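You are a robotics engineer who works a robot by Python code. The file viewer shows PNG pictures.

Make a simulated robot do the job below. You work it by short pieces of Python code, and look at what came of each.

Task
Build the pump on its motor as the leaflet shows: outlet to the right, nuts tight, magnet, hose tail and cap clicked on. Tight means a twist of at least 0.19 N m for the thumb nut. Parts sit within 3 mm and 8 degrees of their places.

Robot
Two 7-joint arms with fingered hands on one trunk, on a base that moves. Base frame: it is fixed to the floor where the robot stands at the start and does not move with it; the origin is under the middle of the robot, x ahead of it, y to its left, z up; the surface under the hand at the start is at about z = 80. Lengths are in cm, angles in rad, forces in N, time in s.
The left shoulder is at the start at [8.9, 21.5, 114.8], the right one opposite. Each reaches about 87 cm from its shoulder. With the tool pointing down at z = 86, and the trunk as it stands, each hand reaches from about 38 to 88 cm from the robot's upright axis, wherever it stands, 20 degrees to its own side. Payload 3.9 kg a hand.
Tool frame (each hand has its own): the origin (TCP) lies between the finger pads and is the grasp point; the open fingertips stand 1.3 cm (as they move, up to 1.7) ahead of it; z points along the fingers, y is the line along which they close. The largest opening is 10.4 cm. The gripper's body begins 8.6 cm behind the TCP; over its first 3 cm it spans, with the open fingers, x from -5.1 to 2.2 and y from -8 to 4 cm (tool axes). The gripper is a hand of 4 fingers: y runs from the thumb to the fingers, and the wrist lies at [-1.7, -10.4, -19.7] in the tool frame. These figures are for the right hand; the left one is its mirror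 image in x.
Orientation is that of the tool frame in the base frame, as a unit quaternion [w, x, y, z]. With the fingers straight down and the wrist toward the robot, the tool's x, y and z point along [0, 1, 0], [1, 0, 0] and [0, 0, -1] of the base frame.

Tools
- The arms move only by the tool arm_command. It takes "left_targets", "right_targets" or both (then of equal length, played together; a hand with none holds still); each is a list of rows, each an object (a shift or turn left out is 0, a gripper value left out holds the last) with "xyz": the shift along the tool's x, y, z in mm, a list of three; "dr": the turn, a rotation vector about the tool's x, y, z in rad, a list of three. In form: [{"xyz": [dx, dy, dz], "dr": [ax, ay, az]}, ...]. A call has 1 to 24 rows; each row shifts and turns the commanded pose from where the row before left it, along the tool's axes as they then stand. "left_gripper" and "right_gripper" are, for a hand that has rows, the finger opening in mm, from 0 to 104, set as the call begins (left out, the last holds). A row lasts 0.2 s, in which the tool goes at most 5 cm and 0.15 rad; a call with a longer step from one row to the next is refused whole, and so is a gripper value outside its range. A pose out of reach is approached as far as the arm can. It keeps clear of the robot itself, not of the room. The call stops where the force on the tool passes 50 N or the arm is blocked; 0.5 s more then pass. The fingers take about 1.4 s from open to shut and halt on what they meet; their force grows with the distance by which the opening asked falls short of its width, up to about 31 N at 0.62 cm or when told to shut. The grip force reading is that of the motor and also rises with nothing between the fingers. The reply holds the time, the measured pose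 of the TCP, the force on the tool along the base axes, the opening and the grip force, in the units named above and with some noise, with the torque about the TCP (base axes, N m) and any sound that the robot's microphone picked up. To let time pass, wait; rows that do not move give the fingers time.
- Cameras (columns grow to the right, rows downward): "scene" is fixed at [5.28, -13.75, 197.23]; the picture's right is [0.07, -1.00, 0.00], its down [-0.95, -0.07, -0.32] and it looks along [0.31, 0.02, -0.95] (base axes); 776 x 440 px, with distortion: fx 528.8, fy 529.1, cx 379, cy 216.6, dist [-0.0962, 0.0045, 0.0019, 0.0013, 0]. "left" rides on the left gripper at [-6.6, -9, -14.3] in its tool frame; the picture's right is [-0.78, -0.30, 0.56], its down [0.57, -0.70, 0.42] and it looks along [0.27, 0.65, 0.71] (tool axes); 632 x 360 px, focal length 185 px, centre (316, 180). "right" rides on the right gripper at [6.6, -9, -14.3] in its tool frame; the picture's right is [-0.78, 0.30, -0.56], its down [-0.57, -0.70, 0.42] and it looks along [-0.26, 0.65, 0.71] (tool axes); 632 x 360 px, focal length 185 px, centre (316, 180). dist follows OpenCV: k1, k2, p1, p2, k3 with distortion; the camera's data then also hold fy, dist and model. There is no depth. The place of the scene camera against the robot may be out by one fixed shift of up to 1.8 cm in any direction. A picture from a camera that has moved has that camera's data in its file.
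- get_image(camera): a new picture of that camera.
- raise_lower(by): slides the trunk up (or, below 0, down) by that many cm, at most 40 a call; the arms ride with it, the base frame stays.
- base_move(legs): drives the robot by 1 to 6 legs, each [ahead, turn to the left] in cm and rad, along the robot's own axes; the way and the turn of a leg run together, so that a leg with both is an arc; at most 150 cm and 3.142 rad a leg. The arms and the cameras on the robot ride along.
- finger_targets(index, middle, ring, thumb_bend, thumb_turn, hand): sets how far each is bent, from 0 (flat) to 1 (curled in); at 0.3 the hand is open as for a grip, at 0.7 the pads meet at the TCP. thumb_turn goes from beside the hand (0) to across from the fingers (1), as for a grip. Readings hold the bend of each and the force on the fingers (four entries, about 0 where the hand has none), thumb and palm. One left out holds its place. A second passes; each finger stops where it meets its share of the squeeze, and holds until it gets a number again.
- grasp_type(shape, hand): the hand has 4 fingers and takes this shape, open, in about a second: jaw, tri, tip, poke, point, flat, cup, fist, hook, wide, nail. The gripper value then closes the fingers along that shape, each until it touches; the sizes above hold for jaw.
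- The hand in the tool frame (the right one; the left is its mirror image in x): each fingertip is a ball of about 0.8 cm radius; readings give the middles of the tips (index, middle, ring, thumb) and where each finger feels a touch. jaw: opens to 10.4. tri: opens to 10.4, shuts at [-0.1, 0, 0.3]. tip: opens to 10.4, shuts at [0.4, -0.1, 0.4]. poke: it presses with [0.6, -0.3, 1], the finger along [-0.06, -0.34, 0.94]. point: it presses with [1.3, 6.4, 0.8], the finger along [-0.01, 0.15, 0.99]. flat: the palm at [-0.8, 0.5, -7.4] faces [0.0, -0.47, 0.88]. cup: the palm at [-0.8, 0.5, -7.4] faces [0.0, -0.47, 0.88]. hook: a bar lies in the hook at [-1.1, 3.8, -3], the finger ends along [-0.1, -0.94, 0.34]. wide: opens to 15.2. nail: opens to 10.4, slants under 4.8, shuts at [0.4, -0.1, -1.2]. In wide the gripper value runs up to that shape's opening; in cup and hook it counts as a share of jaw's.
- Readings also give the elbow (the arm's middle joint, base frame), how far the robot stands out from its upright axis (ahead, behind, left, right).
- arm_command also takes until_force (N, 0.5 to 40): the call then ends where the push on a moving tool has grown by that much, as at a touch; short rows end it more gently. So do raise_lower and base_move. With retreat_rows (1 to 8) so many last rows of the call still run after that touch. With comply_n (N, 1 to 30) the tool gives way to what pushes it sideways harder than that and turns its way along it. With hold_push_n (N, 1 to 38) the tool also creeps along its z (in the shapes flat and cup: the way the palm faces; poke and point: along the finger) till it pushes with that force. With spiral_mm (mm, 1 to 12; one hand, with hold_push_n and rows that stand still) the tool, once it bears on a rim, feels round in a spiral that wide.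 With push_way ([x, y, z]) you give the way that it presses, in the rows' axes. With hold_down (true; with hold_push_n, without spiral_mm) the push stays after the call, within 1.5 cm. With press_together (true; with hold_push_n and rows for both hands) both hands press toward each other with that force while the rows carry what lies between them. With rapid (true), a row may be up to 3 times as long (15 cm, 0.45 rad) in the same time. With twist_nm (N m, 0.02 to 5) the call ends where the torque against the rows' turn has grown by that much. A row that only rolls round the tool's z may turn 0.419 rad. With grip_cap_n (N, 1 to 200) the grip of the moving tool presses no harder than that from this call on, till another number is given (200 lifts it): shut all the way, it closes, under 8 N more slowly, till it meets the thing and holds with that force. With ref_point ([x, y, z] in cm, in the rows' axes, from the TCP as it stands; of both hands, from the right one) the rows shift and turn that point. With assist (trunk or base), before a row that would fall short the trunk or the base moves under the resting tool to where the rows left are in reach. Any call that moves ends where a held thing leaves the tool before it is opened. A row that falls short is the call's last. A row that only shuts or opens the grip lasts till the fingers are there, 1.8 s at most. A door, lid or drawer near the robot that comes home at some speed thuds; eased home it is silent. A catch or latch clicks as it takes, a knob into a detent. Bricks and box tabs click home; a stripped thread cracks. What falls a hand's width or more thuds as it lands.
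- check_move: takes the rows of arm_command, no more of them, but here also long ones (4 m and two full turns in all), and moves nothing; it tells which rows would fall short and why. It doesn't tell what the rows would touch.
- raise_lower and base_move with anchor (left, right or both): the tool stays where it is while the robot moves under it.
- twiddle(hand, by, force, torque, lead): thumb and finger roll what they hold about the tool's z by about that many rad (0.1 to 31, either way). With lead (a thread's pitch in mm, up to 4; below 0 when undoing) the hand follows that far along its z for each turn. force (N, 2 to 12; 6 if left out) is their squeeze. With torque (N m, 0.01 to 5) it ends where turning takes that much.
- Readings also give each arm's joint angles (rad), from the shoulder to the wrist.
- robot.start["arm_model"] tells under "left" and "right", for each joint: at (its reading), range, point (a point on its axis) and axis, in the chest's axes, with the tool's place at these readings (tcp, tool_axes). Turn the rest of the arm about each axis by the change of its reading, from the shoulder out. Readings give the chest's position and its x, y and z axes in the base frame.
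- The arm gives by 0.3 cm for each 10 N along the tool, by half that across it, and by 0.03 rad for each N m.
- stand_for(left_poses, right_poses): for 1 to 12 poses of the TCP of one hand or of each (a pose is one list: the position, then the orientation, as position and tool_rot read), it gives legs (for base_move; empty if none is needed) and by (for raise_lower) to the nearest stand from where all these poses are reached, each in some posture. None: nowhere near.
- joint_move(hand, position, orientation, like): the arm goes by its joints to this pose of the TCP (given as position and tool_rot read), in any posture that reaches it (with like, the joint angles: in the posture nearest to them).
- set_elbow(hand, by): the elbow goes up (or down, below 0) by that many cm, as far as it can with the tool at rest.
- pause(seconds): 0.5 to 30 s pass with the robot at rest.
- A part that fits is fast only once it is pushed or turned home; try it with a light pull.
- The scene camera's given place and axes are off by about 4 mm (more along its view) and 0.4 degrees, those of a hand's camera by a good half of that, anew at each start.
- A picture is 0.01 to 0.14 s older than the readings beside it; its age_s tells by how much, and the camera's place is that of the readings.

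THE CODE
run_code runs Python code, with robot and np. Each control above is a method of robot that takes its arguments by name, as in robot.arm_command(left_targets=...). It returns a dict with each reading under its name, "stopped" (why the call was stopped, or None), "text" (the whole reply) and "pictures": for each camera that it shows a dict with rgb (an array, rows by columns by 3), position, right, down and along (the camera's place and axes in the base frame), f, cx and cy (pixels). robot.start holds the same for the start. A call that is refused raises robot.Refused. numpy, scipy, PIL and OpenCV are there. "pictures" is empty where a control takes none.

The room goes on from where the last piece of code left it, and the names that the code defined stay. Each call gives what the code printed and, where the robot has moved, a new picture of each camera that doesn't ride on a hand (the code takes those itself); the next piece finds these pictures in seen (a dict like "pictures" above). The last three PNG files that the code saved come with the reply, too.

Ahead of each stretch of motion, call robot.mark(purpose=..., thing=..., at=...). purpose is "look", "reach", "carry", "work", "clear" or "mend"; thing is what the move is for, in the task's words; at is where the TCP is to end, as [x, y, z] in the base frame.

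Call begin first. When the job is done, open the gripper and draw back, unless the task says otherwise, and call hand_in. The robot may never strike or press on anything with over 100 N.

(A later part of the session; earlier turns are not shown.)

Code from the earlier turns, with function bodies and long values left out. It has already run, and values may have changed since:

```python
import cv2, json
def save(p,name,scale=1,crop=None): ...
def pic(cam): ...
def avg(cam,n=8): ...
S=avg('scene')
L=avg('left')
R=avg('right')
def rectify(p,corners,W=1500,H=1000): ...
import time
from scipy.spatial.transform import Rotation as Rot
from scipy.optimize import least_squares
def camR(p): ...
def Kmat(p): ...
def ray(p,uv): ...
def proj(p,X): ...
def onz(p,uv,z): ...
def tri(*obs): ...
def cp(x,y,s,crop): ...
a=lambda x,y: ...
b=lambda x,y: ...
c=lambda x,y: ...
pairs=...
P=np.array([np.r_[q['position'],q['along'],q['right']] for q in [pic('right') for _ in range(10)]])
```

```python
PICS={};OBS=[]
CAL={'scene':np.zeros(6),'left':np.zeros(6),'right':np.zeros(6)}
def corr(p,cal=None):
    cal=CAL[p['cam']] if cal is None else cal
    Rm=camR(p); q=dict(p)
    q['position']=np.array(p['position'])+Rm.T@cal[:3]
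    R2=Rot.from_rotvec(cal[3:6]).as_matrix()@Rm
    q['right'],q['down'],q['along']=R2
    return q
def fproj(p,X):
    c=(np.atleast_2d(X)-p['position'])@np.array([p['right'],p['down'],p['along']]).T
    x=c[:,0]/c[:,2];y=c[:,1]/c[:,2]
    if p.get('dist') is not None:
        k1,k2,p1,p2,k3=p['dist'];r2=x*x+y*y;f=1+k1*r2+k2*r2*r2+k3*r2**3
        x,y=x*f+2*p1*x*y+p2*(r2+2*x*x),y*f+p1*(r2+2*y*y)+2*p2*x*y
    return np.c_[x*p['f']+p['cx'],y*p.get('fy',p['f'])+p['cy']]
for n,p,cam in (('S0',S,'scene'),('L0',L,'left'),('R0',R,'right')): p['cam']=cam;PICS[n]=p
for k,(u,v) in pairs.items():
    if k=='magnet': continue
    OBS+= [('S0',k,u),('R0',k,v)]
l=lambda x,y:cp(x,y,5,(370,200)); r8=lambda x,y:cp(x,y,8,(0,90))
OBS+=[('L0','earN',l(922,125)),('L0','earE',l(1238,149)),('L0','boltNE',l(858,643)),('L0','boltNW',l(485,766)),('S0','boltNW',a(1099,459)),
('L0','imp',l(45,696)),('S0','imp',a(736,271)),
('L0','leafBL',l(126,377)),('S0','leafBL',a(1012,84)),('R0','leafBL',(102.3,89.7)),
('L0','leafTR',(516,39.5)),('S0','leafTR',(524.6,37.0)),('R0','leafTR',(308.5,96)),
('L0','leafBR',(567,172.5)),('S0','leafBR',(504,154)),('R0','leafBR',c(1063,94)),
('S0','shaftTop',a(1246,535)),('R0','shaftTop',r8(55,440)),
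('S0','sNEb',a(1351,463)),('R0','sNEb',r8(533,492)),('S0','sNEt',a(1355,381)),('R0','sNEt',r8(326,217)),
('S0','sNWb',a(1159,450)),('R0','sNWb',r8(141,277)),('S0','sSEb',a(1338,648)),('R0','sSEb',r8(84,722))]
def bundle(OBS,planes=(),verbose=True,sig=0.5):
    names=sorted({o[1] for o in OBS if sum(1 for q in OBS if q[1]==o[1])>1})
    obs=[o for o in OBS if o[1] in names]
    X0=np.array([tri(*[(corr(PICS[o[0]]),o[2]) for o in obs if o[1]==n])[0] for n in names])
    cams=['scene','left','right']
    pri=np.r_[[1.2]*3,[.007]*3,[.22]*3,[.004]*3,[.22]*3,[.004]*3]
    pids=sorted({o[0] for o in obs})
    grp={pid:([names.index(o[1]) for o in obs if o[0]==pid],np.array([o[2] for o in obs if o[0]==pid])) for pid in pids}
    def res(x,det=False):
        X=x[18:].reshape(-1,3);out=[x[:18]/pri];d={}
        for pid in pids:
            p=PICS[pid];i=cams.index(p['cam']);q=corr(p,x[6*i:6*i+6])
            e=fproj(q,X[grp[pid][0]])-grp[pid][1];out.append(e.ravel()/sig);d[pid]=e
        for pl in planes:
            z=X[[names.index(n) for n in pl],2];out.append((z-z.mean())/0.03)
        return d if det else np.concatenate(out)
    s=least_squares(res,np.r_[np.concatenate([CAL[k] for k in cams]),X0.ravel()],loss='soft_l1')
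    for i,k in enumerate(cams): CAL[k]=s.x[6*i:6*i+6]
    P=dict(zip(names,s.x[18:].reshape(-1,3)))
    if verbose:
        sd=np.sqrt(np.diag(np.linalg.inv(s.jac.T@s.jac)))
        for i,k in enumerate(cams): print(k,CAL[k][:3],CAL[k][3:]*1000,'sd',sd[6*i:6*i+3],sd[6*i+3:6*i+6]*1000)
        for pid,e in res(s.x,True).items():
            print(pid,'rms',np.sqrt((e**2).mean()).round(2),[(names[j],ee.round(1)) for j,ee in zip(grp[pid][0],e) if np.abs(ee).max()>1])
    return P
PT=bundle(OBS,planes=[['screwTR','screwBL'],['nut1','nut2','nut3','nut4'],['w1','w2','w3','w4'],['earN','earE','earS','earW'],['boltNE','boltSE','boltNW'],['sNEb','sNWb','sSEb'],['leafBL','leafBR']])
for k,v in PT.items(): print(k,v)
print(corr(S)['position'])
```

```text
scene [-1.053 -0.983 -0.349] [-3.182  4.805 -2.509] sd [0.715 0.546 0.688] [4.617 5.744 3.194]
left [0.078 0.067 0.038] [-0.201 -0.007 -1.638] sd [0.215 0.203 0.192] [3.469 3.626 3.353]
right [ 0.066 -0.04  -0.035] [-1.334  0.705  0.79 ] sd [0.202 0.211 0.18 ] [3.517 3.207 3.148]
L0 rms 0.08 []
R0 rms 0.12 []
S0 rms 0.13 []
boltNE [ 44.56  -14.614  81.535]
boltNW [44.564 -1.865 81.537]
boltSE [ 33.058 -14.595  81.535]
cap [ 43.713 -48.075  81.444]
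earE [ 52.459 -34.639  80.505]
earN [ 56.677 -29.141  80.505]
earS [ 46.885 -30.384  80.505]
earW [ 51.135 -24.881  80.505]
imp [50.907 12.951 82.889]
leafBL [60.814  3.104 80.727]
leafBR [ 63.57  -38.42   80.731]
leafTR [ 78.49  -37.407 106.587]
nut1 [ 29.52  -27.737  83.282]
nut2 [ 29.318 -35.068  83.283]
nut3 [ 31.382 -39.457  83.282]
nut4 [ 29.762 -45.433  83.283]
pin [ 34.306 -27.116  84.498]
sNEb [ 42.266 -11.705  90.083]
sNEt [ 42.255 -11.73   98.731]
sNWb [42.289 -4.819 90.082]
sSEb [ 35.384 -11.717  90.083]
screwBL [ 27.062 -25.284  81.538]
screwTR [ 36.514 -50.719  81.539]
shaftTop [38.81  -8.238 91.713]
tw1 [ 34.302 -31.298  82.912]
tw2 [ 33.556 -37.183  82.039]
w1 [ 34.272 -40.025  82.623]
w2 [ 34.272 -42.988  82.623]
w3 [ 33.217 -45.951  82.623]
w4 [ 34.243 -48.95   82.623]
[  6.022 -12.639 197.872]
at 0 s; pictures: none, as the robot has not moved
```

```python
Sc=corr(S)
for k,uv,z in [('magnet',b(998,183),81.6),('housing bush',a(342,301),81),('h earN',a(302,160),83.6),('h earE',a(447,240),83.6),('h earS',a(340,388),83.6),('h earW',a(196,305),83.6),('outlet',a(175,198),82),
 ('sp NW',a(79,678),82.6),('sp NE',a(252,702),82.6),('sp SE',a(209,879),82.6),
 ('g NW',a(630,653),82.3),('g NE',a(810,667),82.3),('g SE',a(787,847),82.3),('g SW',a(604,831),82.3),
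 ('tail top',cp(251,160,8,(230,45)),84.5),('tail base',cp(276,232,8,(230,45)),80),('edge',(400,321),80),('edge',(200,301),80),('edgeR',(611,200),80),('far',(280,53),80)]:
    print(k,onz(Sc,uv,z))
AM=robot.start['arm_model']
def fk(side,q,joints=False):
    m=AM[side];T=np.eye(4);pts=[];axs=[]
    for i in range(7):
        ax=np.array(m['axis'][i],float);ax/=np.linalg.norm(ax);p=np.array(m['point'][i],float)
        pts.append(T[:3,:3]@p+T[:3,3]);axs.append(T[:3,:3]@ax)
        Ri=cv2.Rodrigues(ax*(q[i]-m['at'][i]))[0];Ti=np.eye(4);Ti[:3,:3]=Ri;Ti[:3,3]=p-Ri@p;T=T@Ti
    p=T[:3,:3]@np.array(m['tcp'])+T[:3,3];Rm=T[:3,:3]@np.array(m['tool_axes']).T
    return (p,Rm,np.array(pts),np.array(axs)) if joints else (p,Rm)
def Rdown(h):  # tool y heading h (deg)
    h=np.radians(h);y=np.array([np.cos(h),np.sin(h),0]);z=np.array([0,0,-1.]);return np.c_[np.cross(y,z),y,z]
print(Rdown(0))
def ik(side,p,Rm,q0,n=60):
    rg=np.array(AM[side]['range']);q=np.array(q0,float);mid=rg.mean(1);hw=(rg[:,1]-rg[:,0])/2
    for it in range(n):
        pp,RR,pts,axs=fk(side,q,True)
        e=np.r_[(p-pp)/20,cv2.Rodrigues(Rm@RR.T)[0].ravel()]
        J=np.vstack([np.cross(axs,pp-pts).T/20,axs.T])
        Ji=J.T@np.linalg.inv(J@J.T+1e-3*np.eye(6))
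        u=(q-mid)/hw
        dq=Ji@e+(np.eye(7)-np.linalg.pinv(J)@J)@(-0.3*u**5)*(it<n-8)
        dq*=min(1,0.4/np.abs(dq).max());q=np.clip(q+dq,rg[:,0],rg[:,1])
    pp,RR=fk(side,q)
    err=np.linalg.norm(p-pp)+20*np.linalg.norm(cv2.Rodrigues(Rm@RR.T)[0])
    return q,err,np.min(np.minimum(q-rg[:,0],rg[:,1]-q))
def sweep(side,P,chest):
    p=np.array(P)-chest;out={}
    q0,e,m=ik(side,p,Rdown(0),AM[side]['at'],100);out[0]=(e,m)
    for sg in (1,-1):
        q=q0
        for h in range(15,211,15):
            q,e,m=ik(side,p,Rdown(sg*h),q,30);out[sg*h]=(e,m)
    return ' '.join(f"{h}:{out[h][1]:.1f}" for h in sorted(out) if out[h][0]<0.2)
t=time.time()
for chest in ([0,0,112.15],[-12,0,112.15],[-12,0,125],[-5,0,130]):
    print('chest',chest)
    for side,P in (('left',[38.8,-8.3,97]),('right',[38.8,-8.3,97]),('left',[49,29,83]),('left',[27,33,82]),('left',[30,12,82]),('right',[29.5,-27.7,83]),('right',[55,-59,81])):
        print(side,P,sweep(side,P,np.array(chest)))
print(time.time()-t)
```

```text
magnet [ 55.311 -59.181  81.6  ]
housing bush [49.283 29.075 81.   ]
h earN [54.183 30.823 83.6  ]
h earE [51.153 24.391 83.6  ]
h earS [44.732 27.602 83.6  ]
h earW [47.766 33.967 83.6  ]
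outlet [52.873 36.369 82.   ]
sp NW [32.733 36.139 82.6  ]
sp NE [32.316 29.221 82.6  ]
sp SE [25.472 29.686 82.6  ]
g NW [35.373 15.088 82.3  ]
g NE [35.334  8.174 82.3  ]
g SE [28.418  8.21  82.3  ]
g SW [28.496 15.128 82.3  ]
tail top [82.657 23.803 84.5  ]
tail base [82.948 23.973 80.   ]
edge [ 21.58  -15.514  80.   ]
edge [22.534 29.91  80.   ]
edgeR [ 53.786 -64.65   80.   ]
far [89.628 20.679 80.   ]
[[-0.  1.  0.]
 [ 1.  0.  0.]
 [ 0.  0. -1.]]
chest [0, 0, 112.15]
left [38.8, -8.3, 97] -60:0.4 -45:0.4 -30:0.4 -15:0.4 0:0.5 15:0.6 30:0.5 45:0.5 60:0.4 75:0.3 90:0.3 105:0.2 120:0.2 135:0.2 150:0.3 165:0.3 180:0.4 195:0.5 210:0.7
right [38.8, -8.3, 97] 75:0.1 90:0.2 105:0.1 120:0.1
code7:29: RuntimeWarning: divide by zero encountered in scalar divide
  dq*=min(1,0.4/np.abs(dq).max());q=np.clip(q+dq,rg[:,0],rg[:,1])
left [49, 29, 83] -210:0.3 -195:0.3 -180:0.2 -15:0.3 0:0.4 15:0.4 30:0.4 45:0.4 60:0.5 75:0.5 90:0.4 105:0.4 120:0.3 135:0.3 150:0.3 165:0.3 180:0.3 195:0.3 210:0.4
left [27, 33, 82] -75:0.0 -60:0.0 -45:0.0 -30:0.1 105:0.1 120:0.1 135:0.2 150:0.3 165:0.4 180:0.4 195:0.4 210:0.5
left [30, 12, 82] 30:0.0 45:0.1 60:0.2 75:0.3 90:0.4 105:0.4 120:0.5 135:0.5 150:0.5 165:0.5 180:0.5 195:0.5 210:0.5
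right [29.5, -27.7, 83] -105:0.0 -90:0.1 -75:0.0 90:0.0 105:0.1 120:0.1 135:0.2 150:0.1 165:0.1 180:0.1 195:0.0
right [55, -59, 81] -150:0.2 -135:0.3 -120:0.3 -105:0.4 -90:0.5 -75:0.6 -60:0.8 -45:0.9 -30:0.9 -15:1.0 0:1.1 15:1.0 30:0.8 45:0.6 60:0.3
chest [-12, 0, 112.15]
left [38.8, -8.3, 97] -45:0.4 -30:0.8 -15:0.8 0:0.8 15:0.7 30:0.6 45:0.5 60:0.4 75:0.3 90:0.2 105:0.1 120:0.0 165:0.0 180:0.1 195:0.3 210:0.4
right [38.8, -8.3, 97] 15:0.0 30:0.0 45:0.0 60:0.0 75:0.0
left [49, 29, 83] -15:0.0 0:0.6 15:0.8 30:0.7 45:0.8 60:0.7 75:0.6 90:0.5 105:0.4 120:0.3 135:0.2 150:0.1 165:0.0
left [27, 33, 82] -210:0.3 -195:0.3 -180:0.3 -165:0.4 -150:0.5 -135:0.6 -15:0.2 0:0.2 15:0.1 30:0.1 45:0.1 60:0.2 75:0.2 90:0.3 105:0.3 120:0.3 135:0.3 150:0.3 165:0.3 180:0.4 195:0.4 210:0.5
left [30, 12, 82] -45:0.3 -30:0.2 -15:0.2 0:0.2 15:0.2 30:0.3 45:0.4 60:0.5 75:0.5 90:0.4 105:0.4 120:0.4 135:0.4 150:0.4 165:0.4 180:0.5 195:0.5 210:0.6
right [29.5, -27.7, 83] -210:0.0 -90:0.0 -75:0.1 -60:0.2 -45:0.1 -30:0.0 30:0.0 45:0.1 60:0.2 75:0.3 90:0.4 105:0.4 120:0.5 135:0.4 150:0.4 165:0.3 180:0.3 195:0.3 210:0.3
right [55, -59, 81] -90:0.4 -75:0.7 -60:0.8 -45:1.0 -30:1.0 -15:0.9 0:0.7
chest [-12, 0, 125]
left [38.8, -8.3, 97] -60:0.0 -45:0.6 -30:0.8 -15:0.8 0:0.8 15:0.8 30:0.7 45:0.6 60:0.5 75:0.4 90:0.3 105:0.2 120:0.1 135:0.0 150:0.0 165:0.1 180:0.2 195:0.4 210:0.5
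right [38.8, -8.3, 97] -75:0.1 -60:0.3 -45:0.3 -30:0.3 -15:0.3 0:0.2 15:0.2 30:0.2 45:0.3 60:0.3 75:0.4 90:0.5 105:0.7 120:0.6 135:0.5 150:0.4 165:0.3 180:0.3 195:0.2 210:0.2
left [49, 29, 83] -15:0.0 0:0.8 15:0.6 30:0.5 45:0.6 60:0.7 75:0.7 90:0.6 105:0.5 120:0.4 135:0.2
left [27, 33, 82] -45:0.0 -30:0.3 -15:0.5 0:0.3 15:0.1 30:0.1 45:0.2 60:0.3 75:0.5 90:0.5 105:0.5 120:0.5 135:0.5 150:0.5 165:0.5 180:0.5 195:0.6 210:0.6
left [30, 12, 82] -105:0.0 -90:0.1 -75:0.2 -60:0.4 -45:0.5 -30:0.3 -15:0.1 0:0.1 15:0.3 30:0.5 45:0.6 60:0.6 75:0.5 90:0.5 105:0.5 120:0.5 135:0.4 150:0.5 165:0.5 180:0.5 195:0.6 210:0.7
right [29.5, -27.7, 83] -210:0.0 -120:0.0 -105:0.1 -90:0.2 -75:0.3 -60:0.4 -45:0.4 -30:0.3 -15:0.3 0:0.3 15:0.3 30:0.3 45:0.3 60:0.4 75:0.5 90:0.6 105:0.6 120:0.7 135:0.6 150:0.5 165:0.5 180:0.4 195:0.4 210:0.4
right [55, -59, 81] -60:0.3 -45:0.5 -30:0.5
chest [-5, 0, 130]
left [38.8, -8.3, 97] -60:0.6 -45:0.6 -30:0.6 -15:0.6 0:0.7 15:0.7 30:0.6 45:0.6 60:0.5 75:0.4 90:0.4 105:0.3 120:0.3 135:0.3 150:0.3 165:0.3 180:0.4 195:0.6 210:0.7
right [38.8, -8.3, 97] -75:0.0 -60:0.1 -45:0.2 -30:0.3 -15:0.3 0:0.2 15:0.2 30:0.1 45:0.2 60:0.2 75:0.3 90:0.3 105:0.4 120:0.5 135:0.6 150:0.5 165:0.5 180:0.4 195:0.3 210:0.3
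left [49, 29, 83] -105:0.0 -90:0.0 -75:0.1 -60:0.1 -45:0.1 -30:0.2 -15:0.7 0:0.4 15:0.3 30:0.3 45:0.4 60:0.6 75:0.7 90:0.6 105:0.6 120:0.5 135:0.4 150:0.4 165:0.3 180:0.3 195:0.2 210:0.2
left [27, 33, 82] -75:0.0 -60:0.1 -45:0.3 -30:0.4 -15:0.3 0:0.1 60:0.1 75:0.3 90:0.5 105:0.5 120:0.5 135:0.6 150:0.6 165:0.6 180:0.6 195:0.7 210:0.7
left [30, 12, 82] -120:0.0 -105:0.1 -90:0.2 -75:0.4 -60:0.3 -45:0.2 15:0.2 30:0.4 45:0.4 60:0.5 75:0.5 90:0.5 105:0.5 120:0.5 135:0.5 150:0.5 165:0.6 180:0.6 195:0.7 210:0.8
right [29.5, -27.7, 83] -135:0.0 -120:0.1 -105:0.2 -90:0.3 -75:0.5 -60:0.4 -45:0.4 -30:0.3 -15:0.3 0:0.3 15:0.3 30:0.4 45:0.4 60:0.5 75:0.6 90:0.8 105:0.9 120:0.9 135:0.8 150:0.7 165:0.6 180:0.6 195:0.6 210:0.5
right [55, -59, 81] -90:0.4 -75:0.6 -60:0.7 -45:0.8 -30:0.8 -15:0.8 0:0.5
17.26921033859253
at 0 s; pictures: none, as the robot has not moved
```

```python
ST=dict(robot.start)
def upd(r):
    for k,v in r.items():
        if k not in('pictures',): ST[k]=v
    return r
def pose(side):
    w,x,y,z=ST[side+'_tool_rot'];return np.array(ST[side+'_position'],float),Rot.from_quat([x,y,z,w]).as_matrix()
def quat(Rm):
    x,y,z,w=Rot.from_matrix(Rm).as_quat();return [w,x,y,z]
def rows_from(p0,R0,poses):
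    rows=[]
    for p,Rm in poses:
        rows.append({'xyz':[float(v) for v in R0.T@(np.array(p)-p0)*10],'dr':[float(v) for v in Rot.from_matrix(R0.T@Rm).as_rotvec()]})
        p0,R0=np.array(p,float),Rm
    return rows
def chk(side,wps,chest=None):
    off=np.zeros(3) if chest is None else np.array(ST['chest position'])-np.array(chest)
    p0,R0=pose(side)
    rows=rows_from(p0,R0,[(np.array(w[:3])+off,Rdown(w[3]) if np.isscalar(w[3]) else w[3]) for w in wps])
    t=robot.check_move(**{side+'_targets':rows})['text']
    return '\n'.join(x for x in t.split('\n') if 'fingertips' not in x)
for chest in ([0,0,112.15],[0,0,125],[-8,0,120],[-8,0,128],[-14,0,122]):
    print('==',chest)
    print('R',chk('right',[(55.3,-59.2,90,0),(55.3,-59.2,82,0),(55,-59,104,0),(38.8,-8.3,104,0),(38.8,-8.3,91,0),(38.8,-8.3,108,0),(34,-27,100,0),(29.5,-27.7,83,0),(29.5,-45,83,0)],chest)[:400])
    print('L',chk('left',[(40,30,105,0),(29.1,32.9,95,-4),(29.1,32.9,82.5,-4),(29.1,32.9,104,-4),(38.8,-8.3,104,0),(38.8,-8.3,92,0),(38.8,-8.3,105,0),(45,15,105,80),(49.5,29.2,95,154),(49.5,29.2,83,154),(49.5,29.2,100,154),(45,15,105,80),(38.8,-8.3,105,0),(38.8,-8.3,95,0),(32,11.6,105,0),(32,11.6,83,0)],chest)[:400])
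```

```text
== [0, 0, 112.15]
R right hand would fall short: row 4, 5, 6, 7, 8, 9 (row 4: joint 1, 4 at its end (1 is at the shoulder); short by 18.3 cm and 0.0 rad; another posture of the arm reaches the last pose; with assist the robot looks for a place from which the rows are in reach)
L left hand would fall short: row 2, 3, 4, 5, 6, 7, 8, 9, 10, 11, 12, 13, 14, 15, 16 (row 2: joint 1, 4 at its end (1 is at the shoulder); short by 2.7 cm and 0.017 rad; the last pose is in reach with the trunk moved by 5.0 cm; with assist the robot looks for a place from which the rows are in reach)
== [0, 0, 125]
R right hand would fall short: row 4, 5, 6, 7, 8, 9 (row 4: the arm would meet the robot's body; short by 12.6 cm and 0.0 rad; another posture of the arm reaches the last pose; with assist the robot looks for a place from which the rows are in reach)
L left hand would fall short: row 4, 5, 6, 7, 8, 9, 10, 11, 12, 13, 14, 15, 16 (row 4: joint 1, 4, 7 at its end (1 is at the shoulder); short by 7.6 cm and 0.0 rad; another posture of the arm reaches the last pose; with assist the robot looks for a place from which the rows are in reach)
== [-8, 0, 120]
R right hand would fall short: row 7, 8 (row 7: joint 4, 6 at its end (1 is at the shoulder); short by 16.8 cm and 0.0 rad; another posture of the arm reaches the last pose; with assist the robot looks for a place from which the rows are in reach)
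L every row is in reach
== [-8, 0, 128]
R right hand would fall short: row 2 (row 2: the arm is stretched; short by 0.9 cm and 0.0 rad; another posture of the arm reaches the last pose; with assist the robot looks for a place from which the rows are in reach)
L every row is in reach
== [-14, 0, 122]
R right hand would fall short: row 1, 2, 3 (row 1: the arm is stretched; short by 0.5 cm and 0.0 rad; another posture of the arm reaches the last pose; with assist the robot looks for a place from which the rows are in reach)
L left hand would fall short: row 9, 10, 11 (row 9: joint 4, 6 at its end (1 is at the shoulder); short by 0.5 cm and 0.035 rad; another posture of the arm reaches the last pose; with assist the robot looks for a place from which the rows are in reach)
at 0 s; pictures: scene
```

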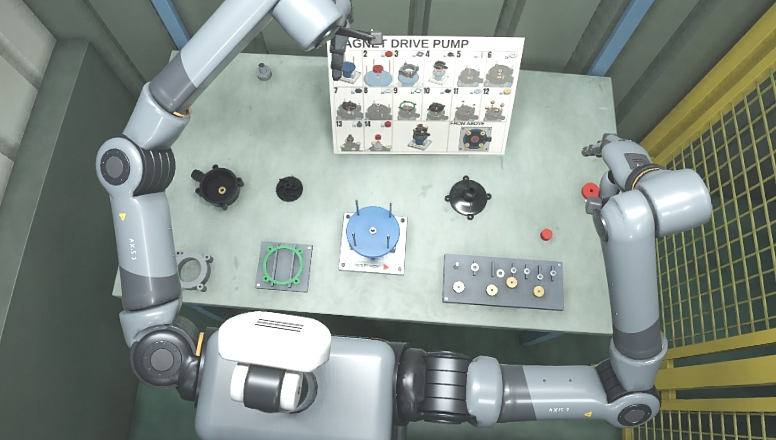

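```python
for chest in ([-8,0,124],[-10,0,122],[-10,-3,124],[-10,0,124]):
    print('==',chest)
    for h0,h in ((0,0),(0,45),(15,90),(30,90)):
        print('R',h0,h,chk('right',[(55.3,-59.2,90,h0),(55.3,-59.2,82,h0),(55,-59,104,h0),(38.8,-8.3,104,h),(38.8,-8.3,91,h),(38.8,-8.3,108,h),(34,-27,100,h),(29.5,-27.7,83,h),(34,-49,83,h),(34,-40,104,h),(35.4,-4.8,104,h),(35.4,-11.7,98,h),(42.3,-4.8,98,h),(51.8,-29.8,100,h),(51.8,-29.8,82,h)],chest)[:150])
    print('L',chk('left',[(40,30,105,0),(29.1,32.9,95,-4),(29.1,32.9,82.5,-4),(29.1,32.9,104,-4),(38.8,-8.3,104,0),(38.8,-8.3,92,0),(38.8,-8.3,105,0),(45,15,105,80),(49.5,29.2,95,154),(49.5,29.2,83,154),(49.5,29.2,100,154),(45,15,105,80),(38.8,-8.3,105,0),(38.8,-8.3,95,0),(32,11.6,105,0),(32,11.6,83,0)],chest)[:300])
```

```text
== [-8, 0, 124]
R 0 0 right hand would fall short: row 7, 8, 11, 12 (row 7: the arm would meet the robot's body; short by 2.1 cm and 0.0 rad; another posture of the arm rea
R 0 45 right hand would fall short: row 13, 14, 15 (row 13: joint 1, 2 at its end (1 is at the shoulder); short by 3.9 cm and 0.0 rad; another posture of the
R 15 90 right hand would fall short: row 2 (row 2: the arm is stretched; short by 3.0 cm and 0.0 rad; another posture of the arm reaches the last pose; with a
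R 30 90 right hand would fall short: row 1, 2, 3 (row 1: the arm is stretched; short by 1.7 cm and 0.017 rad; another posture of the arm reaches the last pose
L every row is in reach
== [-10, 0, 122]
R 0 0 every row is in reach
R 0 45 every row is in reach
R 15 90 right hand would fall short: row 2, 3 (row 2: the arm is stretched; short by 5.9 cm and 0.0 rad; another posture of the arm reaches the last pose; wit
R 30 90 right hand would fall short: row 1, 2, 3 (row 1: the arm is stretched; short by 2.9 cm and 0.035 rad; another posture of the arm reaches the last pose
L every row is in reach
== [-10, -3, 124]
R 0 0 every row is in reach
R 0 45 every row is in reach
R 15 90 right hand would fall short: row 2 (row 2: the arm is stretched; short by 1.6 cm and 0.0 rad; another posture of the arm reaches the last pose; with a
R 30 90 right hand would fall short: row 1, 2, 3 (row 1: the arm is stretched; short by 0.9 cm and 0.017 rad; another posture of the arm reaches the last pose
L left hand would fall short: row 10 (row 10: joint 4 at its end (1 is at the shoulder); short by 0.7 cm and 0.0 rad; another posture of the arm reaches the last pose; with assist the robot looks for a place from which the rows are in reach)
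== [-10, 0, 124]
R 0 0 every row is in reach
R 0 45 right hand would fall short: row 13, 14, 15 (row 13: joint 1, 2 at its end (1 is at the shoulder); short by 5.1 cm and 0.0 rad; another posture of the
R 15 90 right hand would fall short: row 2, 3 (row 2: the arm is stretched; short by 8.0 cm and 0.0 rad; another posture of the arm reaches the last pose; wit
R 30 90 right hand would fall short: row 1, 2, 3 (row 1: the arm is stretched; short by 3.3 cm and 0.035 rad; another posture of the arm reaches the last pose
L every row is in reach
at 0 s; pictures: scene
```

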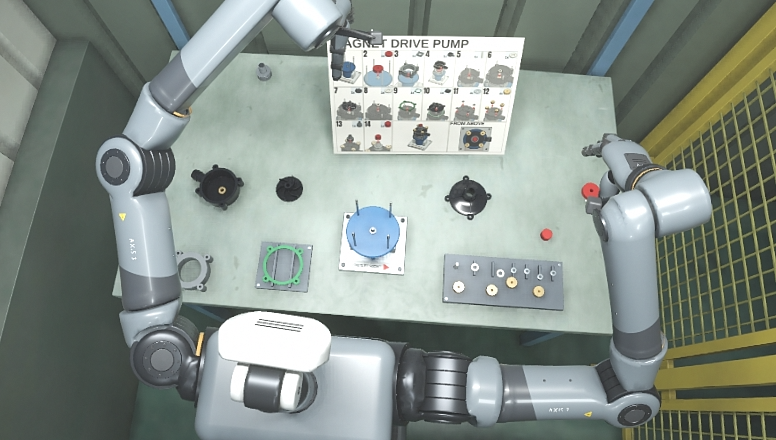

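```python
def snap(name,cam,n=4):
    p=avg(cam,n);p['cam']=cam;PICS[name]=p
    if cam!='scene': p['tcp'],p['Rt']=pose(cam);p['tips']=np.array(ST[cam+'_fingertips'])
    return p
def brief(r,side):
    p,Rm=pose(side)
    h=np.degrees(np.arctan2(Rm[1,1],Rm[0,1]))
    print(f"[{side}] t={ST['clock']} stop={r['stopped']} p={p} h={h:.2f} zax={Rm[:,2]} F={ST[side+'_wrist_force']} M={ST[side+'_moment']} w={ST[side+'_grip_width']} gf={ST[side+'_finger_force']} ff={ST[side+'_finger forces']}")
    known=('left_','right_','clock','trunk travel','robot x','stands out','chest ')
    ex=[x for x in r['text'].split('\n') if not x.startswith(known)]
    if ex: print('   >>',' | '.join(ex))
robot.mark(purpose='reach',thing='magnet',at=[55.3,-59.2,82])
r=upd(robot.base_move(legs=[[-10,0]]));print(r['text'])
snap('L1','left');snap('R1','right')
r=upd(robot.raise_lower(by=10));brief(r,'left');brief(r,'right');print(ST['chest position'],ST['chest axes'],ST['robot x, y, heading'])
snap('L2','left');snap('R2','right');snap('S2','scene',8)
save(PICS['L1'],'a.png',2);save(PICS['R2'],'b.png',2)
```

```text
clock: 1.7
left_position: [52.46, -1.35, 121.39]
left_tool_rot: [-0.001, 0.707, 0.707, -0.001]
left_wrist_force: [-0.3, -0.2, 0.6]
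left_moment: [0.01, -0.02, 0.01]
left_grip_width: 10.38
left_finger_force: 0.0
left_shape: jaw
left_bend: [0.3, 0.3, 0.3, 0.3, 0.98]
left_finger forces: [0.0, 0.0, 0.0, 0.1, 0.0, 0.0]
left_fingertips: [[-1.3, 5.89, 0.27], [1.15, 5.93, 0.36], [3.5, 6.04, -0.02], [0.01, -6.02, 0.08]]
left_joint angles: [1.902, 0.689, -1.047, 1.086, -1.834, 1.62, -2.365]
left_elbow: [24.78, 26.67, 127.6]
right_position: [30.39, -45.63, 118.95]
right_tool_rot: [0.0, 0.707, 0.707, 0.0]
right_wrist_force: [-0.6, 0.3, -1.1]
right_moment: [-0.02, 0.05, 0.0]
right_grip_width: 10.36
right_finger_force: 0.1
right_shape: jaw
right_bend: [0.3, 0.3, 0.3, 0.3, 0.98]
right_finger forces: [0.0, 0.1, 0.0, 0.0, 0.0, 0.1]
right_fingertips: [[1.19, 5.91, 0.3], [-1.07, 5.99, 0.37], [-3.45, 6.03, 0.03], [-0.02, -5.95, 0.17]]
right_joint angles: [-0.073, 1.456, 0.969, 2.059, 1.625, -1.827, 0.393]
right_elbow: [-1.92, -51.33, 110.94]
trunk travel left (down, up): [-57.5, 36.5]
robot x, y, heading: [-10.14, -0.24, 0.0]
stands out: [70.1, 23.5, 34.1, 57.8]
chest position: [-9.88, 0.0, 112.15]
chest axes: [[1.0, 0.0004, -0.0013], [-0.0004, 1.0, 0.0002], [0.0013, -0.0002, 1.0]]
[left] t=3.5 stop=None p=[ 52.46  -1.25 131.48] h=0.00 zax=[-0.003  0.    -1.   ] F=[0.0, 0.1, -0.7] M=[-0.01, -0.03, 0.0] w=10.38 gf=0.1 ff=[0.1, 0.0, 0.0, 0.1, 0.1, 0.1]
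[right] t=3.5 stop=None p=[ 30.36 -45.55 128.86] h=0.00 zax=[ 0.  0. -1.] F=[0.2, 1.1, 0.8] M=[-0.02, 0.01, 0.04] w=10.36 gf=0.0 ff=[0.0, 0.0, 0.0, 0.0, 0.1, 0.1]
[-9.78, -0.03, 122.19] [[1.0, 0.0004, -0.0004], [-0.0004, 1.0, 0.0003], [0.0004, -0.0003, 1.0]] [-10.14, -0.24, 0.0]
at 4 s; pictures: scene, a.png, b.png
```

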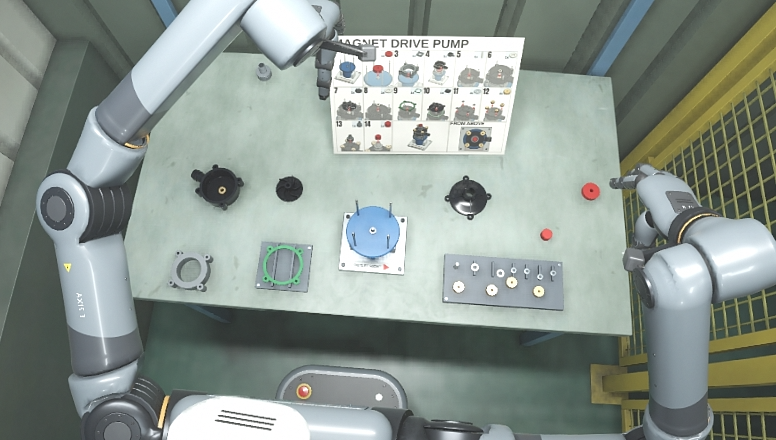

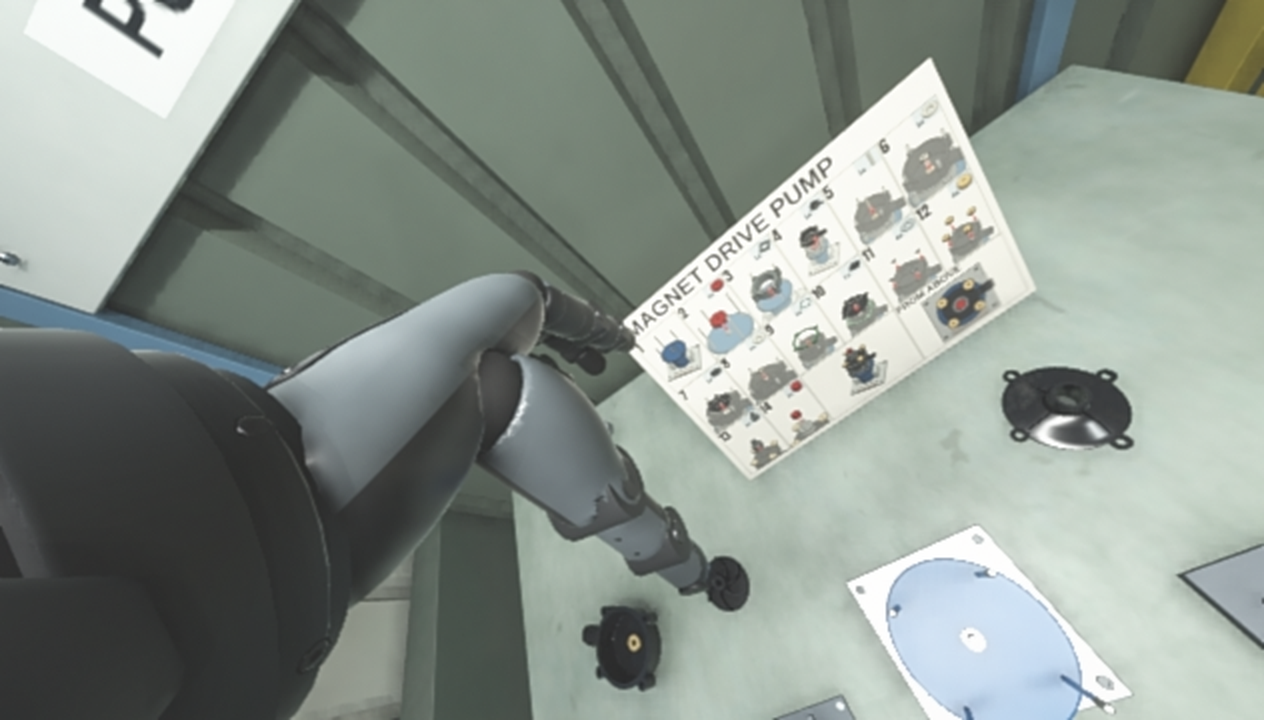

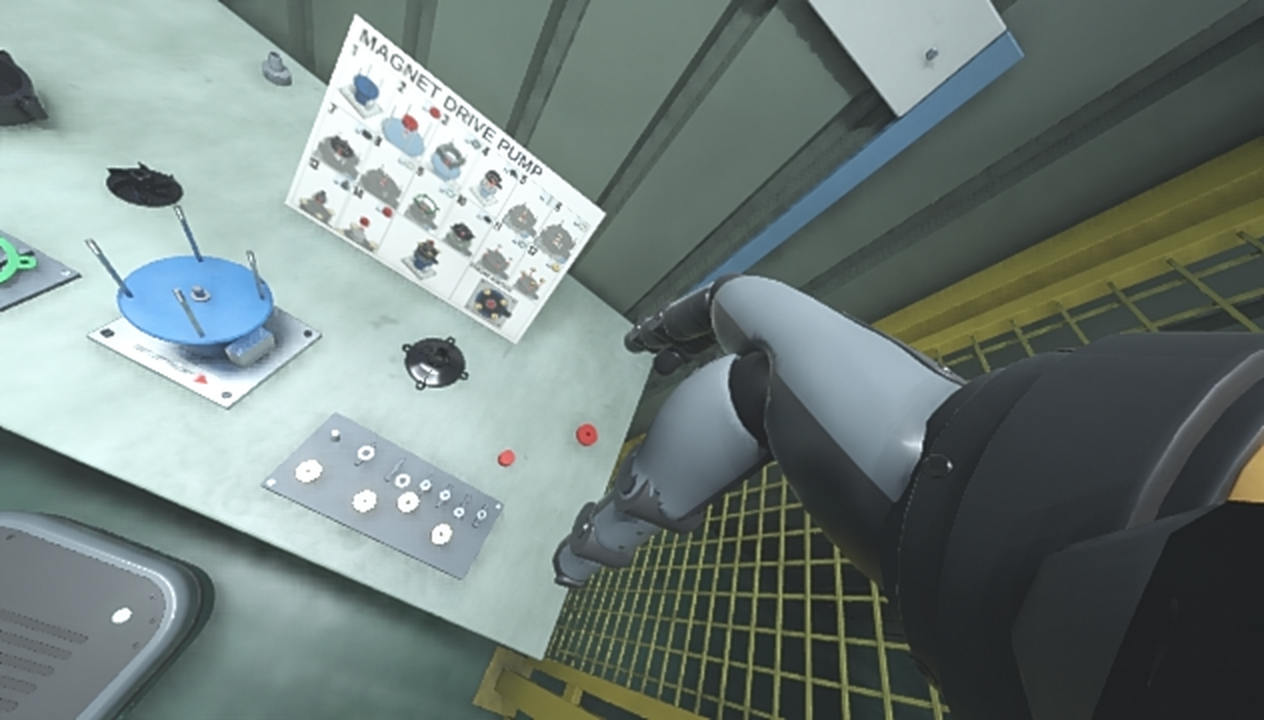

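```python
for n in ('L0','L1','L2','R0','R1','R2'):
    p=PICS[n];print(n,p['position'],np.array(p['along']).round(4)*1000,np.array(p['right'])*1000, (p['Rt'].T@(p['position']-p['tcp'])) if 'tcp' in p else '')
def fkpose(side):
    p,Rm=fk(side,ST[side+'_joint angles']);C=np.array(ST['chest axes']).T
    return np.array(ST['chest position'])+C@p,C@Rm
print(fkpose('left')[0],fkpose('right')[0])
print(onz(corr(PICS['S2']),(605,385),0))
save(PICS['R1'],'a.png',7,(0,90,180,250))
save(PICS['L2'],'b.png',7,(400,215,570,360))
save(PICS['S2'],'c.png',10,(160,155,310,300))
```

```text
L0 [ 53.17  -7.71 135.97] [ 648.3  265.3 -713.6] [-295.1 -776.4 -556.8] 
L1 [ 43.47  -7.85 135.8 ] [ 649.1  264.  -713.6] [-296.8 -775.7 -556.9] [ -6.5    -9.031 -14.385]
L2 [ 43.42  -7.83 145.81] [ 646.1  267.9 -714.7] [-295.9 -775.2 -558. ] [ -6.58   -9.081 -14.304]
R0 [ 31.13 -38.79 133.45] [ 649.  -264.4 -713.4] [ 296.6 -775.6  557.3] 
R1 [ 21.4  -38.79 133.32] [ 648.1 -263.3 -714.6] [ 297.8 -776.   556.1] [  6.84  -8.99 -14.37]
R2 [ 21.28 -38.85 143.32] [ 647.8 -264.  -714.6] [ 297.4 -776.   556.3] [  6.7   -9.08 -14.46]
[ 52.456  -1.202 131.454] [ 30.325 -45.478 128.959]
[ 13.779 -93.516   0.   ]
at 4 s; pictures: a.png, b.png, c.png
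```

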